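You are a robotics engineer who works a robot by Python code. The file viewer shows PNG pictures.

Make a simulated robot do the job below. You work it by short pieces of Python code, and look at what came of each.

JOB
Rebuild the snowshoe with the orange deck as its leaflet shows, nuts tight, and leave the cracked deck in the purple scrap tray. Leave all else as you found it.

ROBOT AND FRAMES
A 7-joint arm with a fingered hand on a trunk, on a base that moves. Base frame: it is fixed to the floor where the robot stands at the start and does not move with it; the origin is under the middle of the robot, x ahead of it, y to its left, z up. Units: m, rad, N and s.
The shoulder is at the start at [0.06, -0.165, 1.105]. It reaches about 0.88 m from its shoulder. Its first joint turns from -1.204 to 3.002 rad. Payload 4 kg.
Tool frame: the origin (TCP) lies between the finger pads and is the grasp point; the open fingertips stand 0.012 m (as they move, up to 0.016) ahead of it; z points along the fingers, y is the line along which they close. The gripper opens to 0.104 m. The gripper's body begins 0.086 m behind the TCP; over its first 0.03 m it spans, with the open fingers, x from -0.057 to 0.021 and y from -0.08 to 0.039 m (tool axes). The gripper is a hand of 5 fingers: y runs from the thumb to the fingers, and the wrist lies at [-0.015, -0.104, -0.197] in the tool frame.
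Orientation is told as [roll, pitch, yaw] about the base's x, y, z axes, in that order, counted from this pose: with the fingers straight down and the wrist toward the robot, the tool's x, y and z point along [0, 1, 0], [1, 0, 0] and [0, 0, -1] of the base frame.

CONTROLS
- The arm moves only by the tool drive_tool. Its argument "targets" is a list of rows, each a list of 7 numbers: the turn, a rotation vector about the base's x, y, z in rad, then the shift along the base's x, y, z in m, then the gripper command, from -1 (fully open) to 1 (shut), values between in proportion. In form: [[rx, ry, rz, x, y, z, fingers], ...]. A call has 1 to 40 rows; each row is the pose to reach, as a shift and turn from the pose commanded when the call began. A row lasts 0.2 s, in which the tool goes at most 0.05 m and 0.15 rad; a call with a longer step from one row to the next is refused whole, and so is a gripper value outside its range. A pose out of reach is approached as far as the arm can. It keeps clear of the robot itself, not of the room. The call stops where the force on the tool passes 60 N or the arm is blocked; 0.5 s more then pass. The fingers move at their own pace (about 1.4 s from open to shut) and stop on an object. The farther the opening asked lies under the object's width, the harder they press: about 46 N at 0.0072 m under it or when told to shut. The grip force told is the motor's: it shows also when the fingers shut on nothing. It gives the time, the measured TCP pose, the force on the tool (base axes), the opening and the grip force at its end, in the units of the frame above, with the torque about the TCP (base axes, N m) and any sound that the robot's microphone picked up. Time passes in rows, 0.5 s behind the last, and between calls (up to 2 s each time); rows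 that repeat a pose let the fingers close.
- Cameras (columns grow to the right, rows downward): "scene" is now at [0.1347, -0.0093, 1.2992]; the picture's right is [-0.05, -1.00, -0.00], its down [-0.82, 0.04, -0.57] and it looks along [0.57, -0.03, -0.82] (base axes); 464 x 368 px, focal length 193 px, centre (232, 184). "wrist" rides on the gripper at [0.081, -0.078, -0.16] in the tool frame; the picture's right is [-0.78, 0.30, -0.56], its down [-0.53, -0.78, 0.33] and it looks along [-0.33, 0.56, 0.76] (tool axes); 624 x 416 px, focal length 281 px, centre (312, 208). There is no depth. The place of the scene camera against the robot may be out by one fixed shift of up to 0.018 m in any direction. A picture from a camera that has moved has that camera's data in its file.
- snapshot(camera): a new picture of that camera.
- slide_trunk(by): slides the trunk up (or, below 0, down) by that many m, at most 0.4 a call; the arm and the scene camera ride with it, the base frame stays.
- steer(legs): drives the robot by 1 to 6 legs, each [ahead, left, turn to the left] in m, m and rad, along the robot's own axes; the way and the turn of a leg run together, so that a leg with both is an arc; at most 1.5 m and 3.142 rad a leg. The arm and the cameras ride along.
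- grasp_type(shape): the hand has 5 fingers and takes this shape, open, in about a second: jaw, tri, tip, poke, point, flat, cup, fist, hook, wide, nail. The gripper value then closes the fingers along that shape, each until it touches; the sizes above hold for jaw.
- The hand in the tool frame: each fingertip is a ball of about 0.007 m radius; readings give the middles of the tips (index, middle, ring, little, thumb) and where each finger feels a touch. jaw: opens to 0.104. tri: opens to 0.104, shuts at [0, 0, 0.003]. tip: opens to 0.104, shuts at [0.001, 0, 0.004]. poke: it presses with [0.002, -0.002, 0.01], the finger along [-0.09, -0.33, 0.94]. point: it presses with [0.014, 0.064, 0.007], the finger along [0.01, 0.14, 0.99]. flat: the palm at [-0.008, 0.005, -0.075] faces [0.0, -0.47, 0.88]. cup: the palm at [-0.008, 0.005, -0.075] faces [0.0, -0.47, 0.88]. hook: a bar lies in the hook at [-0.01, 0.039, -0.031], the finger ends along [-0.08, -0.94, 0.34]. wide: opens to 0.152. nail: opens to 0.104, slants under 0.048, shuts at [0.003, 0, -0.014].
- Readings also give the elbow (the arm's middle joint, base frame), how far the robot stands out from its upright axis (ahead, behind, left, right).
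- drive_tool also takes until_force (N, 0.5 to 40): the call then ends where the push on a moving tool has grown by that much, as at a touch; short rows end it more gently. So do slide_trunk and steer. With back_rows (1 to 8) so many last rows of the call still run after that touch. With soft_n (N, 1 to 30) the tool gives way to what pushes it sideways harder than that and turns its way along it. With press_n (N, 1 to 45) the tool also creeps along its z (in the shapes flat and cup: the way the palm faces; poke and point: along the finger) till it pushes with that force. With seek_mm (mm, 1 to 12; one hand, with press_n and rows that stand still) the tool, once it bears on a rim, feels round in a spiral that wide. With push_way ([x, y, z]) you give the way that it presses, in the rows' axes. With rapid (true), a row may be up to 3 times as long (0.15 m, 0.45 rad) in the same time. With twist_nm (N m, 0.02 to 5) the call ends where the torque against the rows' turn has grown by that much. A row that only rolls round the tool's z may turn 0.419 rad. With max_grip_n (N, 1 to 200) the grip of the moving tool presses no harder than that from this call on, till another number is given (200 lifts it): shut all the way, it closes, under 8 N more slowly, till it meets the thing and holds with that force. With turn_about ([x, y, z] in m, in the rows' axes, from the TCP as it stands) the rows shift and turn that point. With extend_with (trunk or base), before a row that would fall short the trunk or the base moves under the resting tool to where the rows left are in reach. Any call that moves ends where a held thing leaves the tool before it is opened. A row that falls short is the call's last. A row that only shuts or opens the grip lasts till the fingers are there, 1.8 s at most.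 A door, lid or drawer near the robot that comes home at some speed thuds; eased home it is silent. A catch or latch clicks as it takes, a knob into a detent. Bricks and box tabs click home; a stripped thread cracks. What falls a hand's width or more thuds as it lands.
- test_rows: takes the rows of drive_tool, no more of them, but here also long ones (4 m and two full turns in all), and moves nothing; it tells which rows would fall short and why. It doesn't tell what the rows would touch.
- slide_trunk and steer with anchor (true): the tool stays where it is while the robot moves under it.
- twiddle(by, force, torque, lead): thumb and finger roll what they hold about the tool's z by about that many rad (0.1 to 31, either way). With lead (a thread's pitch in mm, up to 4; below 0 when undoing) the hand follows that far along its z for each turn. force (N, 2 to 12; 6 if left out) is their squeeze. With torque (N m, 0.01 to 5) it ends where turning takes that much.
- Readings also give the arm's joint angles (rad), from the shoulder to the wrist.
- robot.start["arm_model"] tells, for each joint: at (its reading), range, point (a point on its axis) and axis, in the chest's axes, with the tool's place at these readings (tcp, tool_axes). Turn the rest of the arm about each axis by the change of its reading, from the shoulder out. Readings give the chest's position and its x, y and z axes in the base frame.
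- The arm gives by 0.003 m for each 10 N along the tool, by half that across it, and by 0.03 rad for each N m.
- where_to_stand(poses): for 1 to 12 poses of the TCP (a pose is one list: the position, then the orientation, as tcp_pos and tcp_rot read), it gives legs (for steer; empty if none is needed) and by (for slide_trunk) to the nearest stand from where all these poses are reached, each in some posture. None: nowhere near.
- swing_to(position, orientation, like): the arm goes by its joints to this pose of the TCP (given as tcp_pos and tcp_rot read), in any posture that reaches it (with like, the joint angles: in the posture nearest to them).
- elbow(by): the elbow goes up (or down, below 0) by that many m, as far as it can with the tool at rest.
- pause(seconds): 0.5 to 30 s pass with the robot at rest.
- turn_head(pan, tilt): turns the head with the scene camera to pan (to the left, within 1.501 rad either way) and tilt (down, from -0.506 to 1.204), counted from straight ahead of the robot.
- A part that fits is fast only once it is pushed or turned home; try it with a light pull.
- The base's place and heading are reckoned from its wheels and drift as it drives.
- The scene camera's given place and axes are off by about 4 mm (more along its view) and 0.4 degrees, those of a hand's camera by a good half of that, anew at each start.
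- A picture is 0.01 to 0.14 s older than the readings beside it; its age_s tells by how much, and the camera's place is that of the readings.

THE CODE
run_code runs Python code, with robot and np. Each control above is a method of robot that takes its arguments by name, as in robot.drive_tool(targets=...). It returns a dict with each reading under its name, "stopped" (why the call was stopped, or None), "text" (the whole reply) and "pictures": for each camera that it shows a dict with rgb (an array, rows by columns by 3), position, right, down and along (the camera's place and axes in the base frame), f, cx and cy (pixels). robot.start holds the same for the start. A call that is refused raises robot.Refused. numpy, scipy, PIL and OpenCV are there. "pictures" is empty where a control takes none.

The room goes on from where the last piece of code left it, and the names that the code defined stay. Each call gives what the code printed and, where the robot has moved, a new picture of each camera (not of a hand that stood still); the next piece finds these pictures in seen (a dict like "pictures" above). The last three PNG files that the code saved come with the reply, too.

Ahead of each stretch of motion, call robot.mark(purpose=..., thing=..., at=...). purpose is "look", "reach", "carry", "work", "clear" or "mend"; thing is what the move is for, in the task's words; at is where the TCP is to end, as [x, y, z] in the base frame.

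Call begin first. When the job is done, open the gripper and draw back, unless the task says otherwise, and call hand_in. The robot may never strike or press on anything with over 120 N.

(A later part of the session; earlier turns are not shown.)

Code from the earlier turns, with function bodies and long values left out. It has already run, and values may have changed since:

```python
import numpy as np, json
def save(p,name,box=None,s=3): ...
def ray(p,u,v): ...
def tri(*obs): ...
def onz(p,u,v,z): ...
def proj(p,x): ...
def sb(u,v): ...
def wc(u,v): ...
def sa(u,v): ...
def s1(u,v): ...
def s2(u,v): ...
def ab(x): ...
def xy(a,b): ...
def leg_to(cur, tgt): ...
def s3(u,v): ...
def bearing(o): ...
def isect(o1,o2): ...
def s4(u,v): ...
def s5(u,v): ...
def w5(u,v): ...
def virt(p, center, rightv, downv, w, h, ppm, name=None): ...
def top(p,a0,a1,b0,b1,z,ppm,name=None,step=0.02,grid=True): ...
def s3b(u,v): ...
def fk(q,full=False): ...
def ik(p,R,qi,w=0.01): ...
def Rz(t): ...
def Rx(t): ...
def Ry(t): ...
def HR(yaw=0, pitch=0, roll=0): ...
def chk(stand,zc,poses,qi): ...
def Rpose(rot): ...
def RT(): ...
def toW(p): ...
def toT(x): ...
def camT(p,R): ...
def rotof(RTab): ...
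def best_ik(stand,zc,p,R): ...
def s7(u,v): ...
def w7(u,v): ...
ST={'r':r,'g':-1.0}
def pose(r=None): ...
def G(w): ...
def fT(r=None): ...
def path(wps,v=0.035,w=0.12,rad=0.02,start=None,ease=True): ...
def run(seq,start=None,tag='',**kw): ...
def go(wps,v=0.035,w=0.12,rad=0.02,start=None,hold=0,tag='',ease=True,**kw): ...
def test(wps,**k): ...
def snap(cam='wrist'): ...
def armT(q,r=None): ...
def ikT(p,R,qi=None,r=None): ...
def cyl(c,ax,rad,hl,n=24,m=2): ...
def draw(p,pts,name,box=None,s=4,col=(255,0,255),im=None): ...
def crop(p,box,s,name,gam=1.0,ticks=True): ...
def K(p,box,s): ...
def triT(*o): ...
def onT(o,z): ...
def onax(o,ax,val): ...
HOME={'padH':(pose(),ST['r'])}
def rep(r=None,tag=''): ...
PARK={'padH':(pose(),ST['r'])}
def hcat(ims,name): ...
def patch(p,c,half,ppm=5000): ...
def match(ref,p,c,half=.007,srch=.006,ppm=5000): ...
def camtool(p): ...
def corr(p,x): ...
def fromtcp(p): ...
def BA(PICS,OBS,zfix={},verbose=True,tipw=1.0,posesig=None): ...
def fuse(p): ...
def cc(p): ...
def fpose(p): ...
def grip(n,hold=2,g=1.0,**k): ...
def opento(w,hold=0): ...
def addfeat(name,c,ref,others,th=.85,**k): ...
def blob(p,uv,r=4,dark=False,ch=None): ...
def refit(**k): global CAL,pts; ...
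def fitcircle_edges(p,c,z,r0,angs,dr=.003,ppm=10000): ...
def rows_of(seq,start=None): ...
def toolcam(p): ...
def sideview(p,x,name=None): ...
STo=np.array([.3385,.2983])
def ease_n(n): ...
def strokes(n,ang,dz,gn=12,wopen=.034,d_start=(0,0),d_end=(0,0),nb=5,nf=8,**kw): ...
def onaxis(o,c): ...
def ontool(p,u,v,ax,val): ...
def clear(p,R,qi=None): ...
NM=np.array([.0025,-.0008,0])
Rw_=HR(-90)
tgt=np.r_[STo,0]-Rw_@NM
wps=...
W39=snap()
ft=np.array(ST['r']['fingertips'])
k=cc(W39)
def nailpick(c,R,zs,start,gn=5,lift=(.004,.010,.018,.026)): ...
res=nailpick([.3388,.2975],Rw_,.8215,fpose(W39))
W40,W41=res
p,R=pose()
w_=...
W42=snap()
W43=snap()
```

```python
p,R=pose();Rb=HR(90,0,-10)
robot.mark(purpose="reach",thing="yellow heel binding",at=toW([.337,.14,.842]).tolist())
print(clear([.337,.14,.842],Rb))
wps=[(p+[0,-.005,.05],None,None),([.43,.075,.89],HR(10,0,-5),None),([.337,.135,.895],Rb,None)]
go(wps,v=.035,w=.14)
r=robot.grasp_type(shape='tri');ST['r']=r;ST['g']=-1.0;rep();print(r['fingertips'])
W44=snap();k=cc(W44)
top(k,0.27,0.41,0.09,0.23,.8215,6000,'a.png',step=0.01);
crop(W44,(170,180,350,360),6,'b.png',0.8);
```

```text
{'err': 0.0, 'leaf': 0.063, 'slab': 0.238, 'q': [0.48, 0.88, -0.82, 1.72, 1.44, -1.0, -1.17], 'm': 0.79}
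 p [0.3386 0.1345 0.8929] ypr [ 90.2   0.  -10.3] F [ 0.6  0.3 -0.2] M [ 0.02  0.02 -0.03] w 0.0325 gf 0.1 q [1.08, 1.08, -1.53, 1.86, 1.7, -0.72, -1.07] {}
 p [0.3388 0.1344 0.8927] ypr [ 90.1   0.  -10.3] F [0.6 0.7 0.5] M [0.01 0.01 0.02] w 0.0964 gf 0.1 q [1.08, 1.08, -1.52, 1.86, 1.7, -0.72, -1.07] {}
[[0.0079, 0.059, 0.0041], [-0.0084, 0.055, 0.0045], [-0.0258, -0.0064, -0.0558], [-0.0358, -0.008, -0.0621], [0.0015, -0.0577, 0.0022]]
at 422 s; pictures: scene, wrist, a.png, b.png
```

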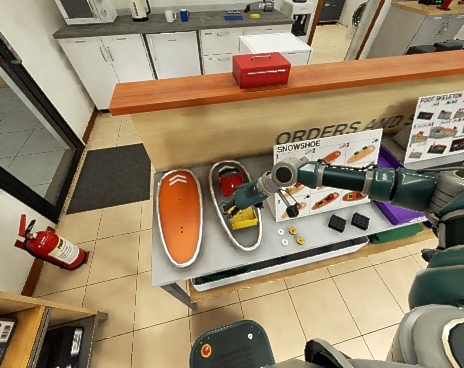

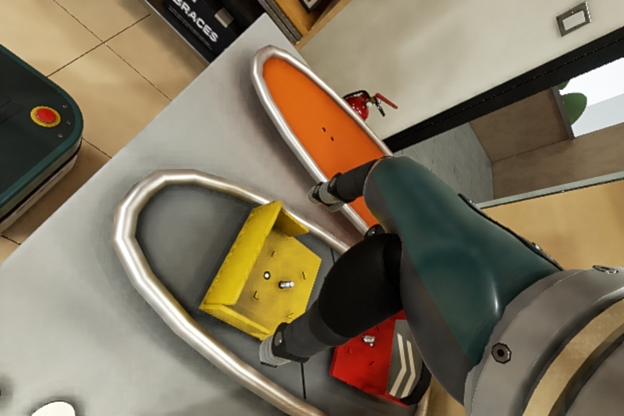

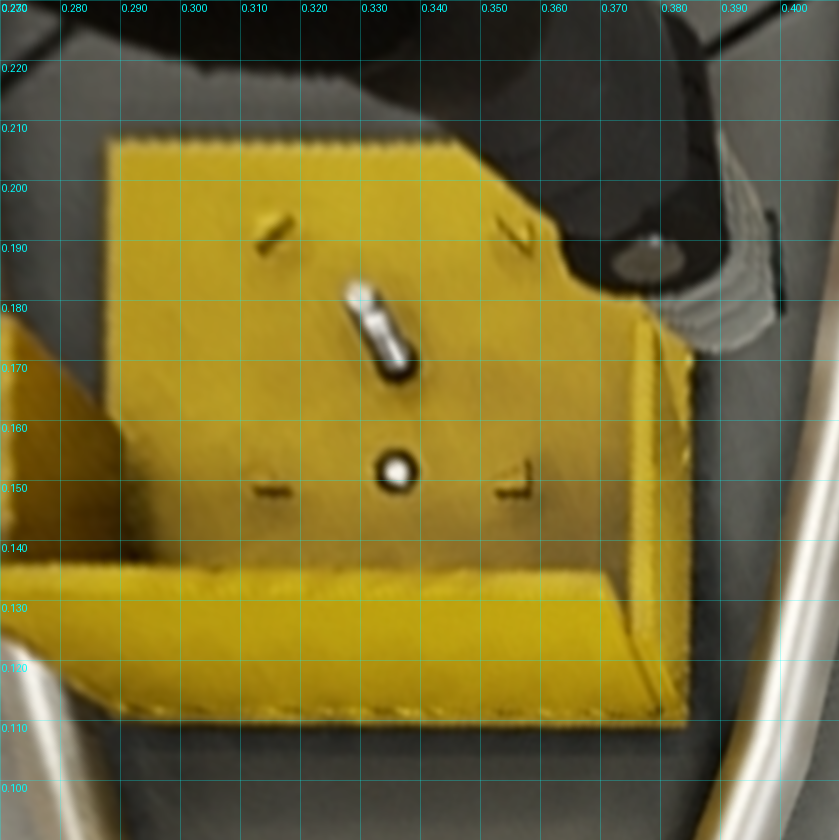

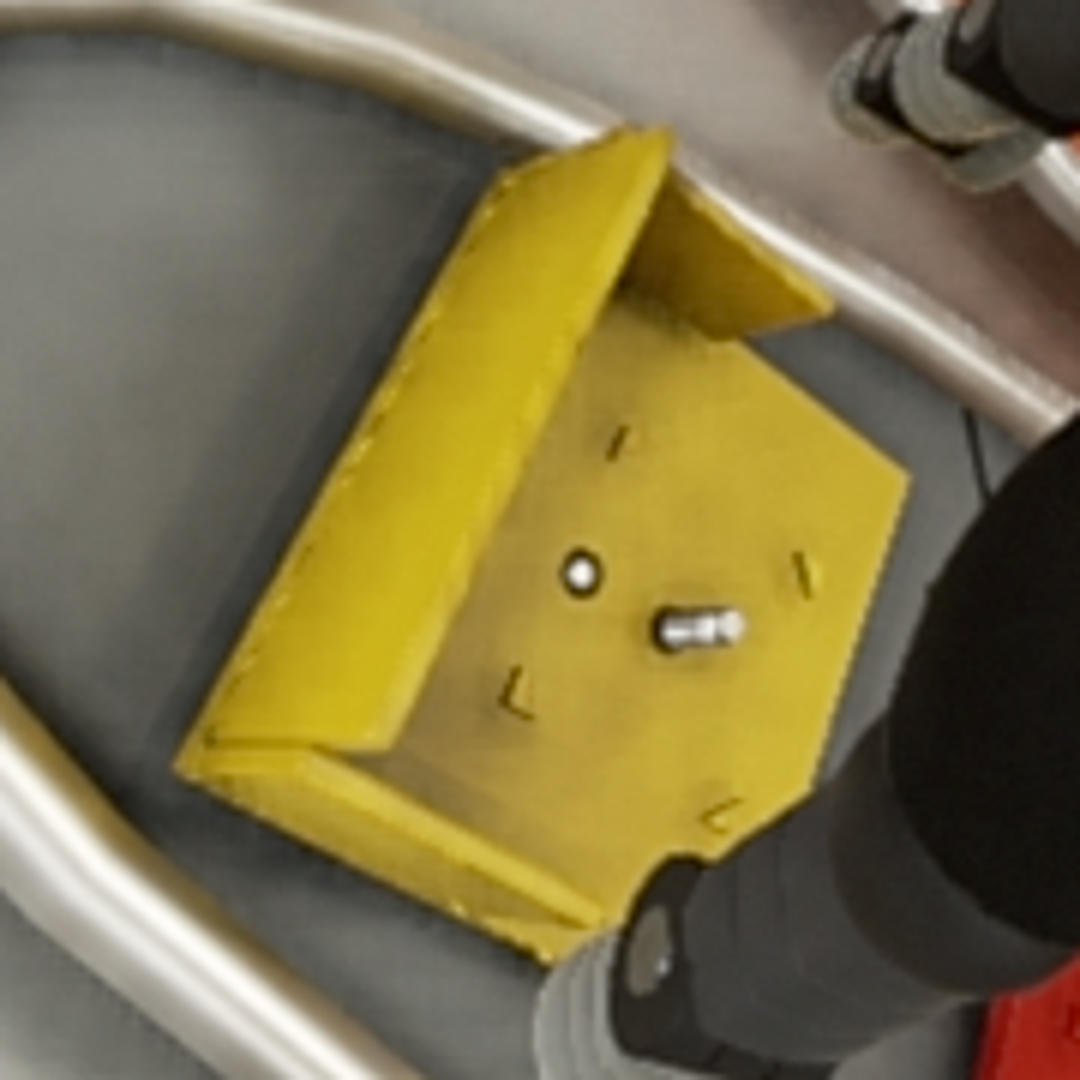

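```python
print(clear([.3365,.14,.842],Rb))
go([([.3365,.139,.867],Rb,None)],v=.015,start=fpose(W44))
W45=snap();print(fpose(W45)[0],ST['r']['fingertips'])
r=go([([.3365,.139,.842],Rb,None)],v=.005,start=fpose(W45),until_force=3)
if not r['stopped']:
    grip(20,hold=3)
W46=snap();print(fpose(W46)[0],ST['r']['fingertips']);HOME['bindH']=(fpose(W46),ST['r'])
crop(W46,(170,150,400,380),5,'b.png',0.7);
```

```text
{'err': 0.0, 'leaf': 0.064, 'slab': 0.238, 'q': [0.99, 1.01, -1.54, 1.73, 1.73, -0.66, -1.18], 'm': 0.79}
 p [0.3357 0.1389 0.8663] ypr [ 90.1   0.  -10.3] F [ 0.1  0.3 -0.6] M [0.   0.02 0.04] w 0.0969 gf 0.1 q [1.03, 1.04, -1.53, 1.8, 1.69, -0.69, -1.11] {}
[0.33480415 0.13936002 0.86568867] [[0.008, 0.0545, 0.004], [-0.0094, 0.0588, 0.0037], [-0.0258, -0.0064, -0.0558], [-0.0358, -0.008, -0.0621], [0.0001, -0.0605, 0.0008]]
 p [0.3374 0.1383 0.8427] ypr [90.2 -0.2 -9.5] F [-0.2  0.2  0.5] M [-0.04  0.02  0.  ] w 0.098 gf 0.1 q [1.0, 1.01, -1.53, 1.74, 1.7, -0.67, -1.15] {'touch': [[0.0099, 0.0473, -0.0106], None, None, None, None]}
grip p [0.3375 0.1373 0.8433] ypr [90.1 -0.3 -9.5] F [ 2.2 -0.3  0.2] M [-0.   -0.01 -0.03] w 0.09 gf 19.8 q [1.0, 1.01, -1.53, 1.74, 1.7, -0.67, -1.15] {'mean force': [0.69, -0.08, 0.2], 'touch': [[0.0097, 0.0495, -0.0001], [-0.009, 0.0495, 0.0038], None, None, [0.0015, -0.0469, -0.0087]]}
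[0.33783123 0.13757208 0.84330474] [[0.0095, 0.0538, 0.0036], [-0.0087, 0.0535, 0.0041], [-0.0248, -0.0076, -0.0616], [-0.0367, -0.0082, -0.0684], [-0.0008, -0.0519, 0.0031]]
at 430 s; pictures: scene, wrist, b.png
```

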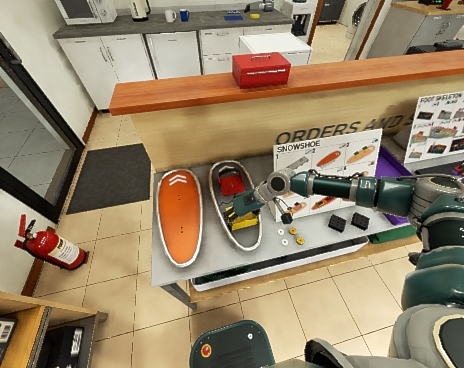

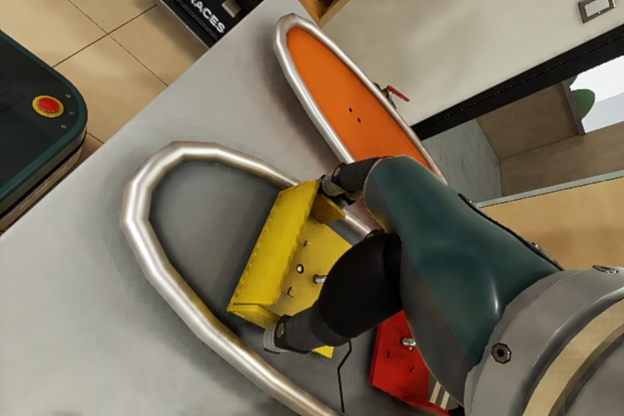

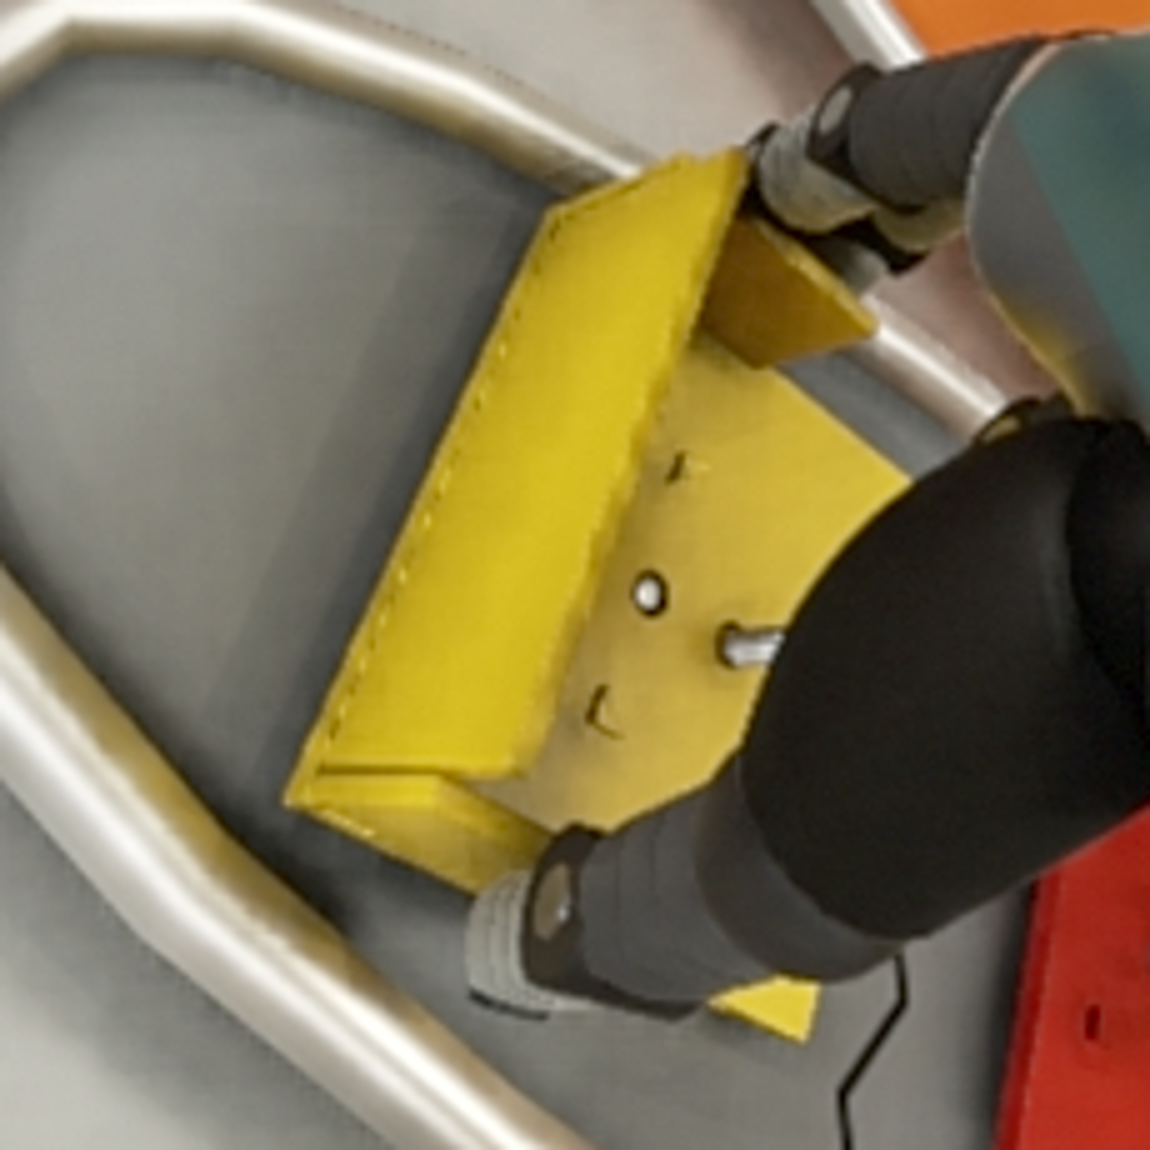

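```python
robot.mark(purpose="carry",thing="yellow heel binding",at=toW([.58,.047,.807]).tolist())
p,R=pose()
go([(p+[0,0,.028],None,None)],v=.005,until_force=8)
W47=snap();print(ST['r']['fingertips'])
hcat([crop(W46,(200,160,380,370),4,None,0.7),crop(W47,(200,160,380,370),4,None,0.7)],'a.png')
p,R=pose();Rpk=HR(0,0,-9.5)
wps=[(p+[0,-.005,.015],None,None),([.42,.05,.885],HR(60,0,-9.5),None),([.55,.04,.865],HR(10,0,-9.5),None),([.578,.047,.835],Rpk,None),([.578,.047,.818],Rpk,None)]
test(wps)
```

```text
p [0.3376 0.1374 0.8725] ypr [90.2 -0.3 -9.5] F [-0.4  0.1 -0.3] M [0.01 0.03 0.03] w 0.0902 gf 20.5 q [1.04, 1.04, -1.51, 1.8, 1.69, -0.72, -1.09] {'touch': [[0.0096, 0.0492, -0.001], [-0.0086, 0.0502, 0.0044], None, None, [0.0001, -0.047, -0.0092]]}
[[0.0095, 0.0538, 0.0036], [-0.0087, 0.0535, 0.0041], [-0.0253, -0.0042, -0.0653], [-0.0363, -0.0054, -0.0702], [-0.0011, -0.0522, 0.0028]]
every row is in reach
fingertips at the last pose, as now bent (base frame): [[0.948, -0.165, 0.812], [0.966, -0.162, 0.814], [0.978, -0.219, 0.886], [0.99, -0.219, 0.892], [0.974, -0.268, 0.814]]
at 432 s; pictures: scene, wrist, a.png
```

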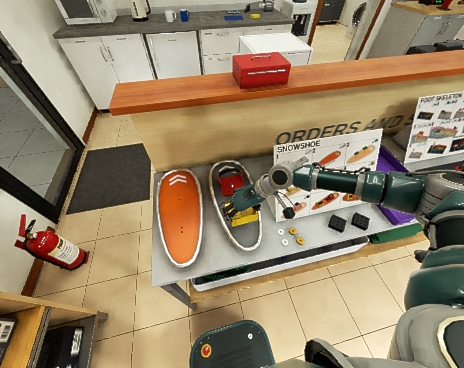

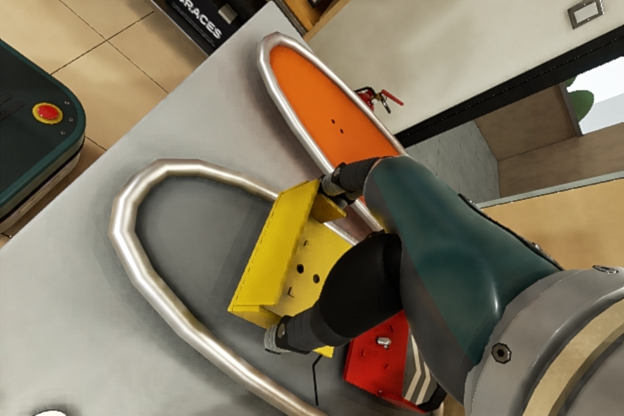

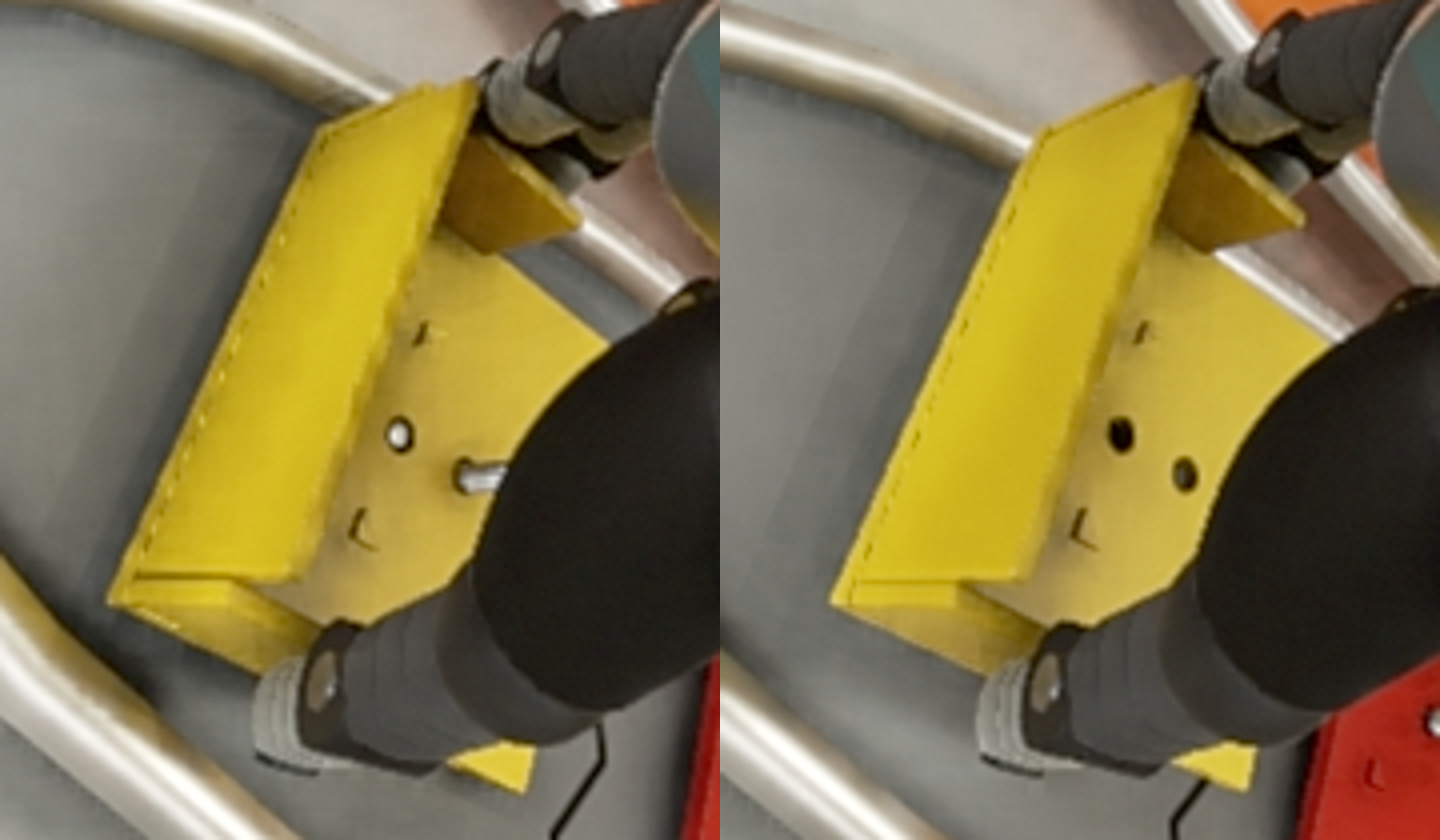

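```python
go(wps,v=.03,w=.13)
go([([.578,.047,.80],Rpk,None)],v=.002,until_force=3,ease=False)
W48=snap();PARK['bindH']=(fpose(W48),ST['r'])
robot.mark(purpose="clear",thing="yellow heel binding",at=toW([.578,.047,.87]).tolist())
opento(.104,1)
W49=snap()
p,R=pose();Rt=HR(-90,0,5)
wps=[(p+[0,0,.06],None,None),([.44,.07,.90],HR(-30,0,0),None),([.35,.22,.91],HR(-80,0,5),None),([.3385,.31,.905],Rt,None)]
test(wps,w=.14);print(clear([.3385,.33,.845],Rt),clear([.3385,.31,.905],Rt))
```

```text
p [0.5775 0.048  0.8167] ypr [-0.2 -0.2 -9.6] F [ 0.5 -0.1 -0.6] M [0.02 0.03 0.  ] w 0.0903 gf 20.2 q [0.68, 1.5, -1.58, 2.02, 0.03, -0.66, 1.45] {'touch': [[0.0095, 0.0492, -0.0022], [-0.0086, 0.0485, 0.0039], None, None, [0.0007, -0.0471, -0.0094]]}
 p [0.5782 0.0482 0.8065] ypr [-0.2 -0.1 -9.6] F [ 0.6  0.  -0.1] M [0.05 0.03 0.02] w 0.0903 gf 19.6 q [0.66, 1.47, -1.58, 1.99, -0.01, -0.66, 1.48] {'stopped': "stopped in row 8: the force on the tool changed by as much as was asked; the commanded pose now lies on the row's line, as far along as the tool got", 'touch': [[0.0108, 0.0491, -0.0012], [-0.0093, 0.0498, 0.0043], None, None, [0.0008, -0.0471, -0.0093]]}
open p [0.5782 0.0482 0.8064] ypr [-0.2 -0.2 -9.6] F [ 0.1 -0.  -0.2] M [ 0.01 -0.   -0.01] w 0.0948 gf 0.0 q [0.66, 1.47, -1.58, 1.99, -0.0, -0.66, 1.48] {'mean force': [0.11, -0.28, 0.32]}
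every row is in reach
fingertips at the last pose, as now bent (base frame): [[0.744, 0.022, 0.903], [0.747, 0.004, 0.899], [0.685, -0.027, 0.956], [0.685, -0.039, 0.962], [0.628, -0.005, 0.902]]
{'err': 0.0, 'leaf': 0.148, 'slab': 0.086, 'q': [1.02, 0.15, -1.16, 0.79, 0.39, -1.71, 2.2], 'm': 0.3} {'err': 0.0, 'leaf': 0.148, 'slab': 0.052, 'q': [1.03, 0.26, -1.12, 1.08, 0.42, -1.91, 2.22], 'm': 0.09}
at 441 s; pictures: scene, wrist
```

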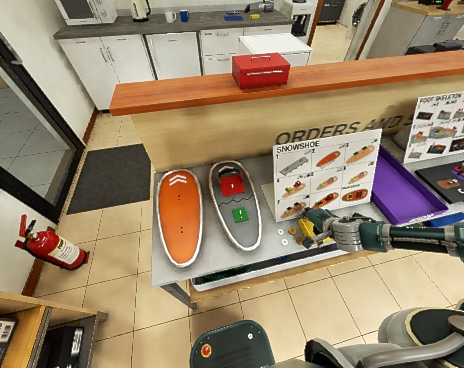

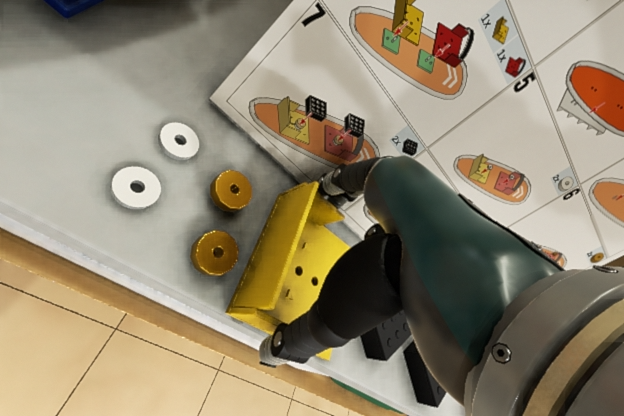

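```python
robot.mark(purpose="reach",thing="red toe binding",at=toW([.3385,.327,.845]).tolist())
wps=[(p+[0,0,.06],None,None),([.44,.07,.90],HR(-30,0,0),None),([.35,.22,.905],HR(-80,0,5),None),([.3385,.32,.895],Rt,None),([.3385,.326,.872],Rt,None)]
seq=[(p+[0,0,.005],R,-1.),(p+[0,0,.015],R,-1.)]+path(wps,w=.14,rad=.012,start=(p+[0,0,.015],R))
run(seq)
W50=snap();print(fpose(W50)[0],ST['r']['fingertips']);k=cc(W50)
top(k,0.27,0.41,0.24,0.38,.8215,6000,'a.png',step=0.01);
```

```text
p [0.3366 0.3268 0.8713] ypr [-90.2   0.3   5. ] F [ 0.8 -0.3 -0.6] M [-0.02  0.03 -0.02] w 0.0948 gf 0.1 q [1.05, 0.2, -1.2, 0.92, 0.45, -1.8, 2.23] {}
[0.33571413 0.32637092 0.87083421] [[0.0083, 0.0592, 0.0027], [-0.0094, 0.0587, 0.0042], [-0.0243, -0.0069, -0.0549], [-0.0373, -0.0088, -0.0617], [-0.0005, -0.0601, 0.0008]]
at 447 s; pictures: scene, wrist, a.png
```

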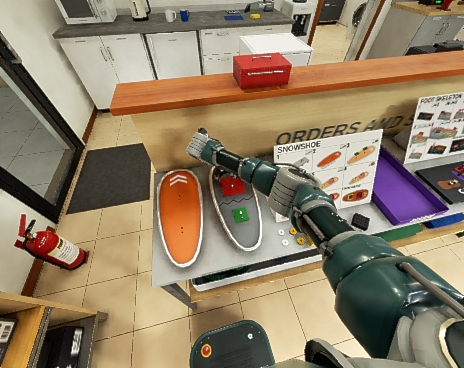

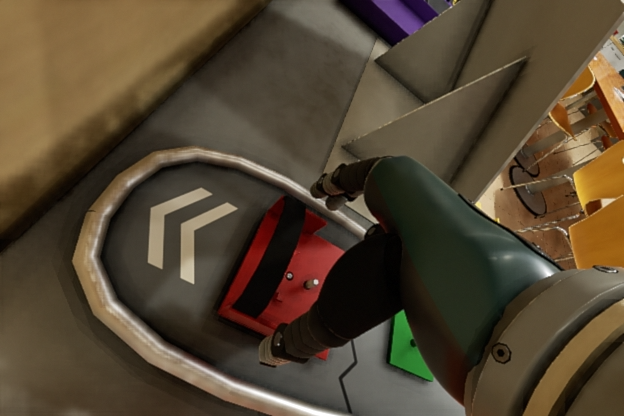

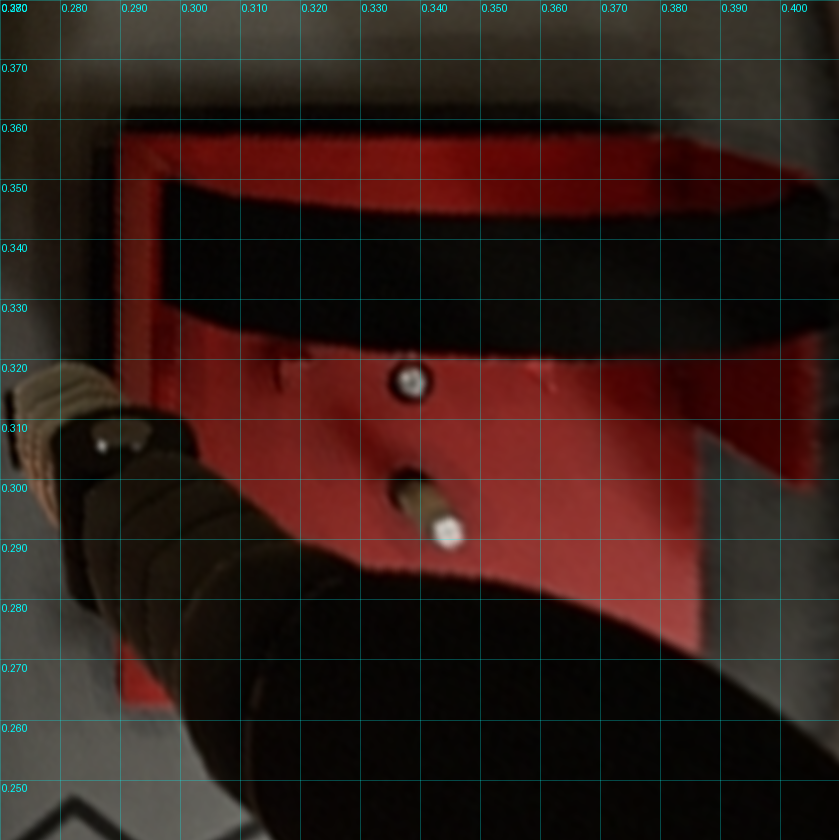

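```python
r=go([([.3383,.327,.862],Rt,None),([.3383,.327,.846],Rt,None)],v=.005,rad=.002,start=fpose(W50),until_force=3)
if not r['stopped']:
    grip(20,hold=3)
    W51=snap();print(fpose(W51)[0],ST['r']['fingertips']);HOME['bindT']=(fpose(W51),ST['r'])
    robot.mark(purpose="carry",thing="red toe binding",at=toW([.70,.06,.83]).tolist())
    p,R=pose()
    go([(p+[0,0,.028],None,None)],v=.005,until_force=8)
    W52=snap()
    hcat([crop(W51,(200,160,380,370),4,None,0.55),crop(W52,(200,160,380,370),4,None,0.55)],'a.png')
```

```text
p [0.3404 0.3263 0.845 ] ypr [-90.1   0.5   4.9] F [-0.9  0.2 -0.2] M [-0.01  0.02  0.01] w 0.0948 gf 0.0 q [1.03, 0.18, -1.2, 0.85, 0.44, -1.73, 2.23] {}
grip p [0.3398 0.3266 0.8471] ypr [-90.1   0.3   5. ] F [-2.5  0.3 -0.4] M [ 0.05  0.03 -0.05] w 0.0892 gf 20.4 q [1.03, 0.18, -1.2, 0.86, 0.44, -1.73, 2.23] {'mean force': [-1.35, -0.19, 0.28], 'touch': [[0.0092, 0.0474, -0.0007], [-0.0092, 0.0482, 0.0047], None, None, [0.0013, -0.0486, -0.0056]]}
[0.34053174 0.32601042 0.84722713] [[0.0092, 0.0525, 0.0044], [-0.0089, 0.0517, 0.0036], [-0.026, -0.0069, -0.0607], [-0.0353, -0.0075, -0.0672], [-0.0005, -0.0543, 0.0032]]
 p [0.34   0.3267 0.8758] ypr [-90.1   0.3   5. ] F [ 0.5 -1.   0.3] M [ 0.01 -0.01  0.02] w 0.0893 gf 19.5 q [1.05, 0.21, -1.18, 0.93, 0.44, -1.8, 2.22] {'touch': [[0.009, 0.0482, -0.0017], [-0.0093, 0.0483, 0.0039], None, None, [-0.0002, -0.0474, -0.0043]]}
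at 455 s; pictures: scene, wrist, a.png
```

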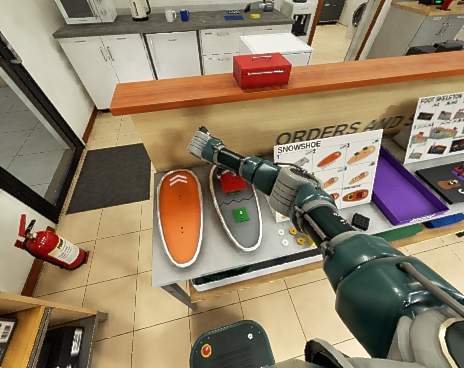

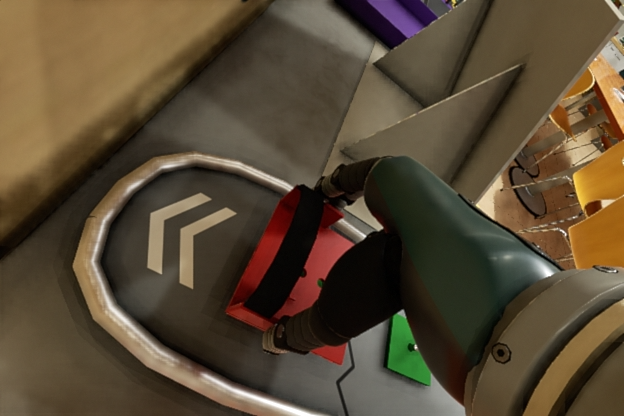

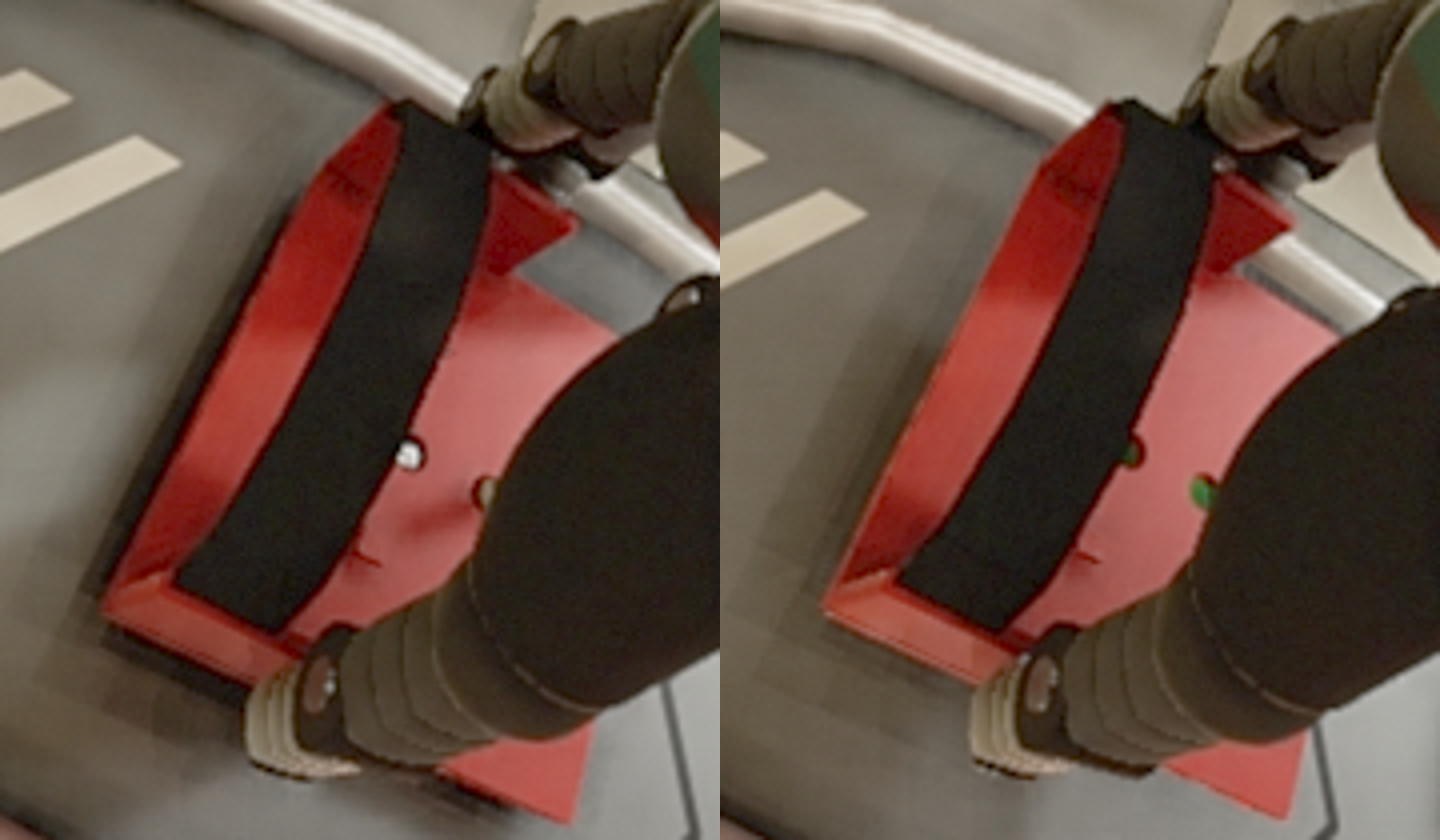

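```python
p,R=pose();Rpk=HR(-45,0,5)
wps=[(p+[0,-.01,.01],None,None),([.35,.15,.89],HR(-65,0,5),None),([.43,.045,.89],HR(-45,0,5),None),([.67,.05,.885],Rpk,None),([.70,.055,.865],Rpk,None),([.70,.055,.845],Rpk,None)]
test(wps)
go(wps,v=.035,w=.13)
go([([.70,.055,.826],Rpk,None)],v=.002,until_force=3,ease=False)
W53=snap();PARK['bindT']=(fpose(W53),ST['r'])
crop(W53,(150,100,450,400),4,'a.png',0.7);
```

```text
every row is in reach
fingertips at the last pose, as now bent (base frame): [[1.109, -0.143, 0.84], [1.123, -0.154, 0.838], [1.107, -0.214, 0.906], [1.117, -0.222, 0.91], [1.054, -0.235, 0.84]]
 p [0.6998 0.0524 0.8405] ypr [-44.7  -0.2   5. ] F [ 0.5 -0.6 -0.5] M [-0.04  0.01  0.05] w 0.0885 gf 20.1 q [0.56, 1.61, -1.39, 1.84, 0.31, -0.66, 1.96] {'touch': [[0.0089, 0.0483, -0.0014], [-0.01, 0.0475, 0.0045], None, None, [-0.0007, -0.0479, -0.0048]]}
 p [0.7027 0.0558 0.831 ] ypr [-44.7  -0.1   5. ] F [ 0.1 -1.  -0.3] M [-0.02 -0.04 -0.03] w 0.0889 gf 20.1 q [0.55, 1.58, -1.39, 1.81, 0.3, -0.65, 1.97] {'stopped': "stopped in row 8: the force on the tool changed by as much as was asked; the commanded pose now lies on the row's line, as far along as the tool got", 'touch': [[0.0081, 0.048, 0.0], [-0.0088, 0.0471, 0.0039], None, None, [0.0019, -0.0479, -0.005]]}
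at 462 s; pictures: scene, wrist, a.png
```

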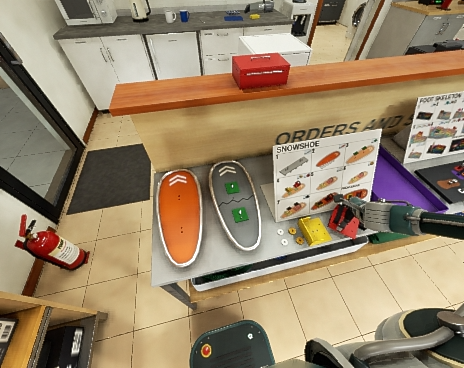

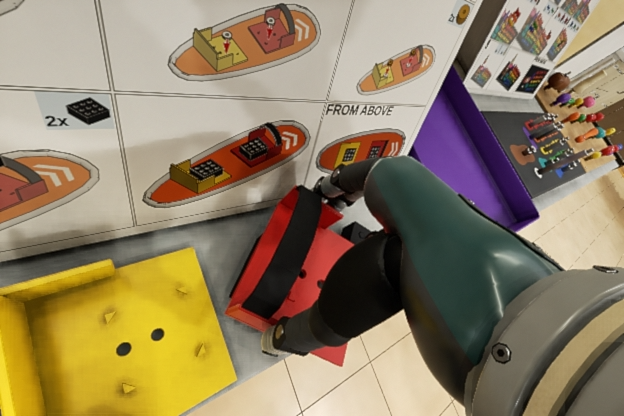

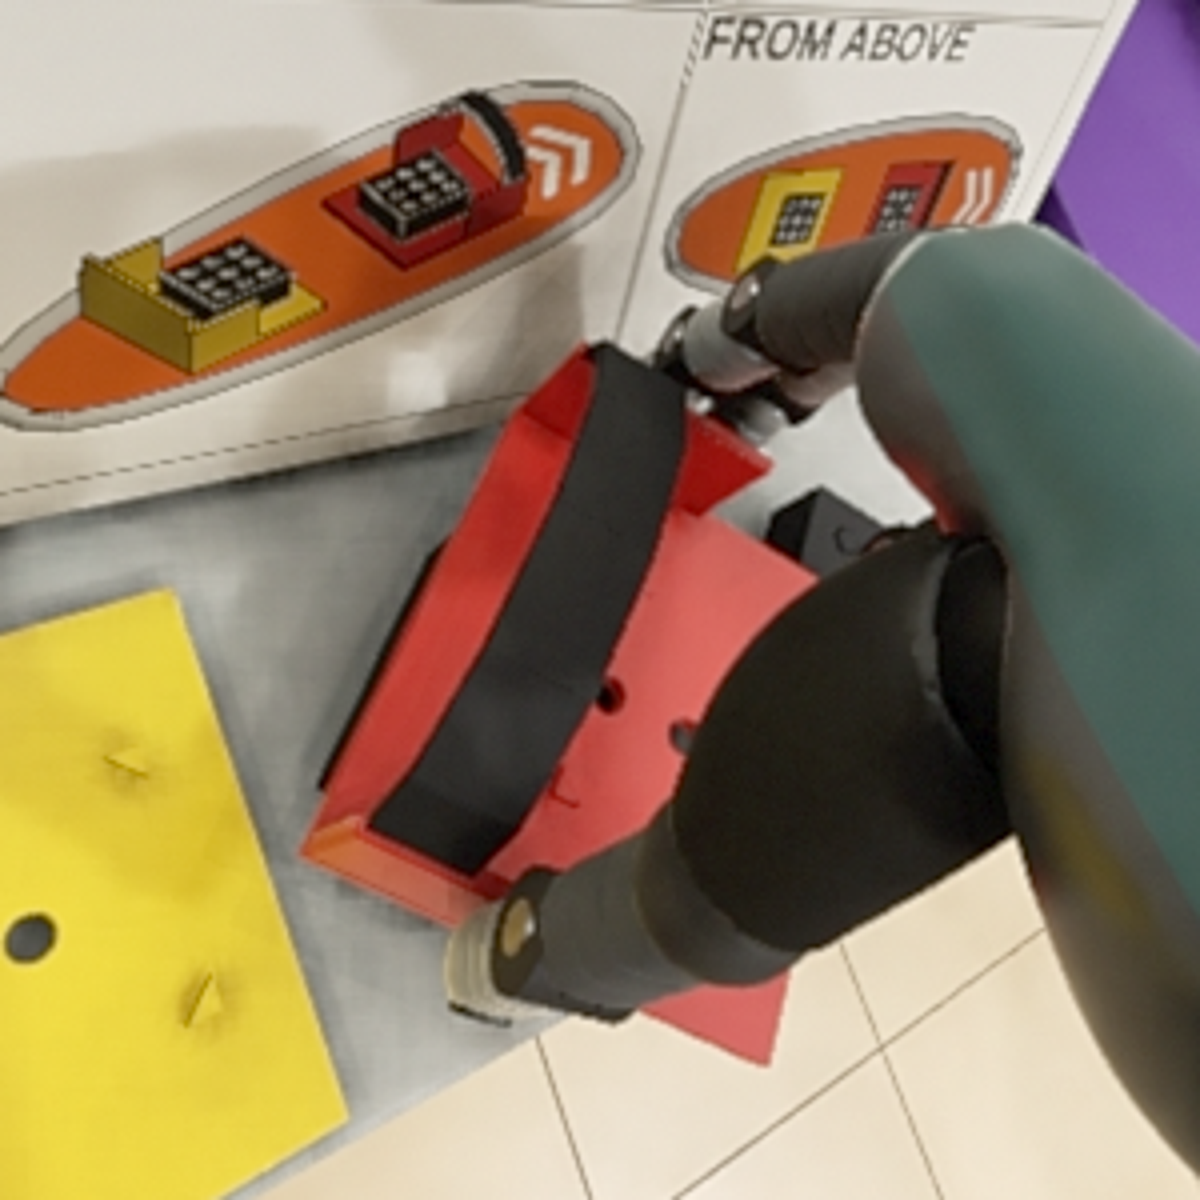

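```python
robot.mark(purpose="clear",thing="red toe binding",at=toW([.70,.055,.90]).tolist())
opento(.104,1)
W54=snap()
p,R=pose()
robot.mark(purpose="reach",thing="green spacer of the heel",at=toW([.337,.162,.81]).tolist())
wps=[(p+[0,0,.075],None,None),([.45,.06,.895],HR(-10),None),([.337,.155,.875],HR(0),None)]
seq=[(p+[0,0,.005],R,-1.),(p+[0,0,.015],R,-1.)]+path(wps,w=.14,rad=.015,start=(p+[0,0,.015],R))
run(seq)
r=robot.grasp_type(shape='nail');ST['r']=r;ST['g']=-1.0;rep()
W55=snap();k=cc(W55)
top(k,0.29,0.385,0.115,0.21,.8165,9000,'a.png',step=0.005);
hcat([crop(W53,(200,160,380,370),4,None,0.7),crop(W54,(200,160,380,370),4,None,0.7)],'b.png')
```

```text
open p [0.7026 0.0559 0.8309] ypr [-44.7  -0.2   5. ] F [-0.6 -0.  -0.3] M [-0.04 -0.05  0.  ] w 0.0963 gf 0.0 q [0.55, 1.58, -1.39, 1.81, 0.3, -0.65, 1.96] {'mean force': [0.1, 0.05, 0.11]}
 p [0.3365 0.1549 0.8764] ypr [-0.3  0.1 -0.2] F [-1.  -0.   0.1] M [-0.03 -0.01  0.02] w 0.0963 gf 0.2 q [0.76, 0.93, -1.29, 2.07, 0.36, -1.22, 1.27] {}
 p [0.3366 0.1549 0.8762] ypr [-0.4  0.1 -0.2] F [-0.1 -0.8  0.4] M [ 0.01 -0.01  0.01] w 0.0951 gf 0.0 q [0.76, 0.93, -1.29, 2.07, 0.36, -1.21, 1.27] {}
at 474 s; pictures: scene, wrist, a.png, b.png
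```

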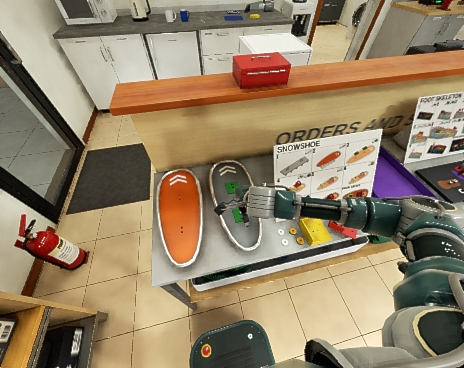

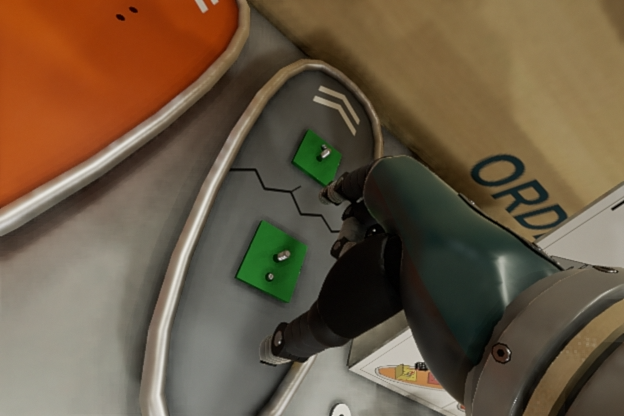

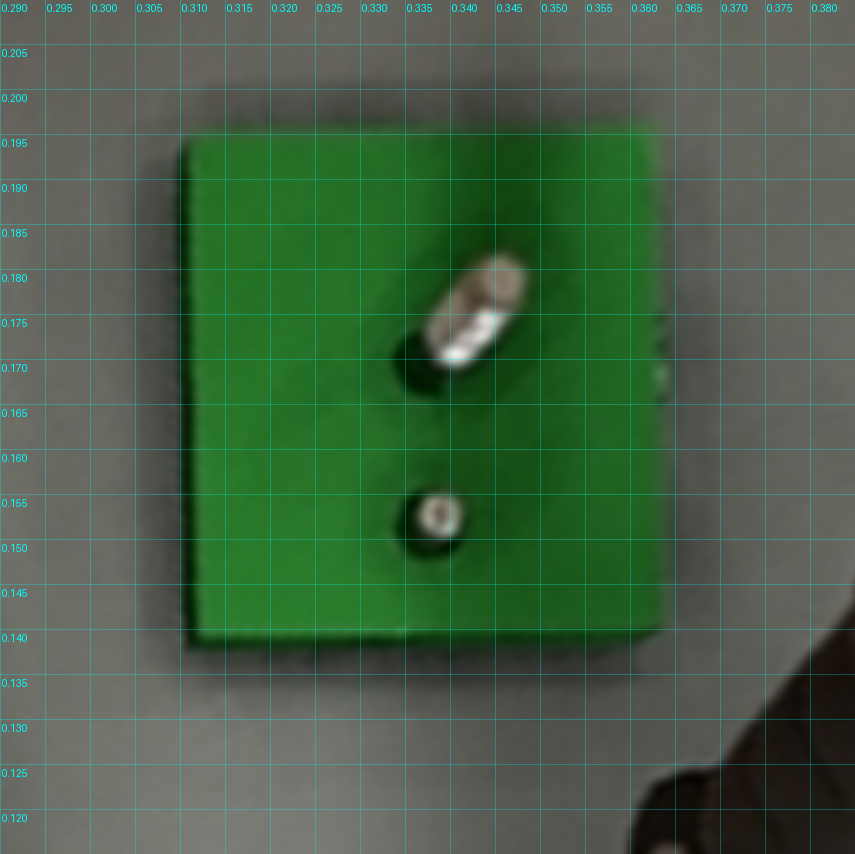

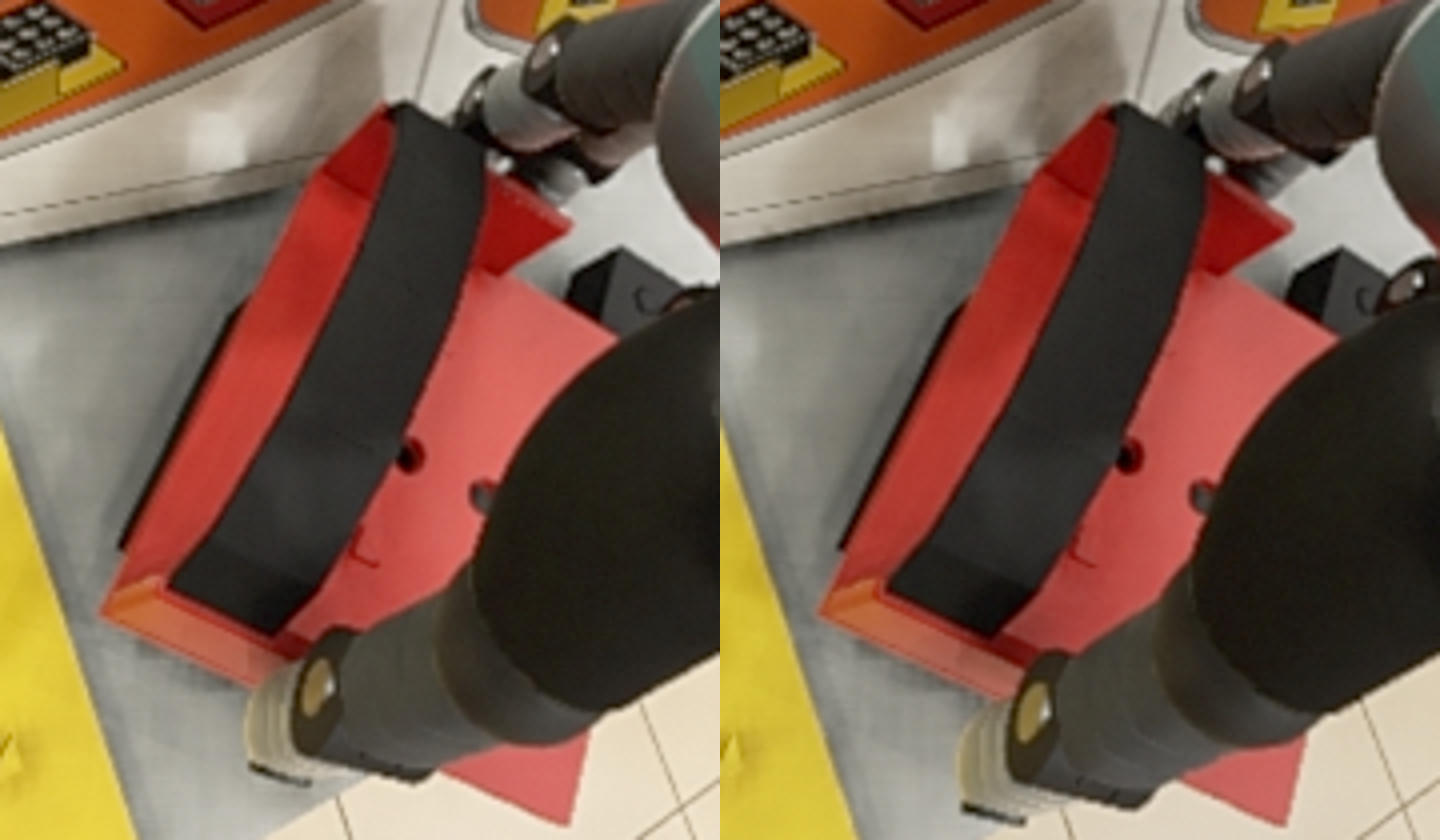

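```python
Rs_=HR(0);cS=np.array([.3370,.1675])
go([([*cS,.85],Rs_,G(.065)),([*cS,.835],Rs_,None)],v=.012,rad=.005,hold=2,start=fpose(W55))
W56=snap();print(fpose(W56)[0],ST['r']['fingertips']);k=cc(W56)
top(k,0.29,0.385,0.115,0.21,.8165,9000,'a.png',step=0.005);crop(W56,(200,160,380,370),5,'b.png',0.7);
```

```text
p [0.3382 0.1688 0.8339] ypr [ 0.   0.1 -0.1] F [0.1 0.1 0.1] M [-0.04  0.01 -0.02] w 0.0676 gf 0.1 q [0.73, 0.88, -1.32, 1.93, 0.3, -1.1, 1.27] {'mean force': [-0.16, 0.0, 0.14]}
[0.33846707 0.16888013 0.83360807] [[0.0007, 0.0275, -0.0008], [-0.009, -0.0043, -0.0499], [-0.0254, -0.0072, -0.0593], [-0.0357, -0.0076, -0.064], [0.0009, -0.0281, 0.0013]]
at 478 s; pictures: scene, wrist, a.png, b.png
```

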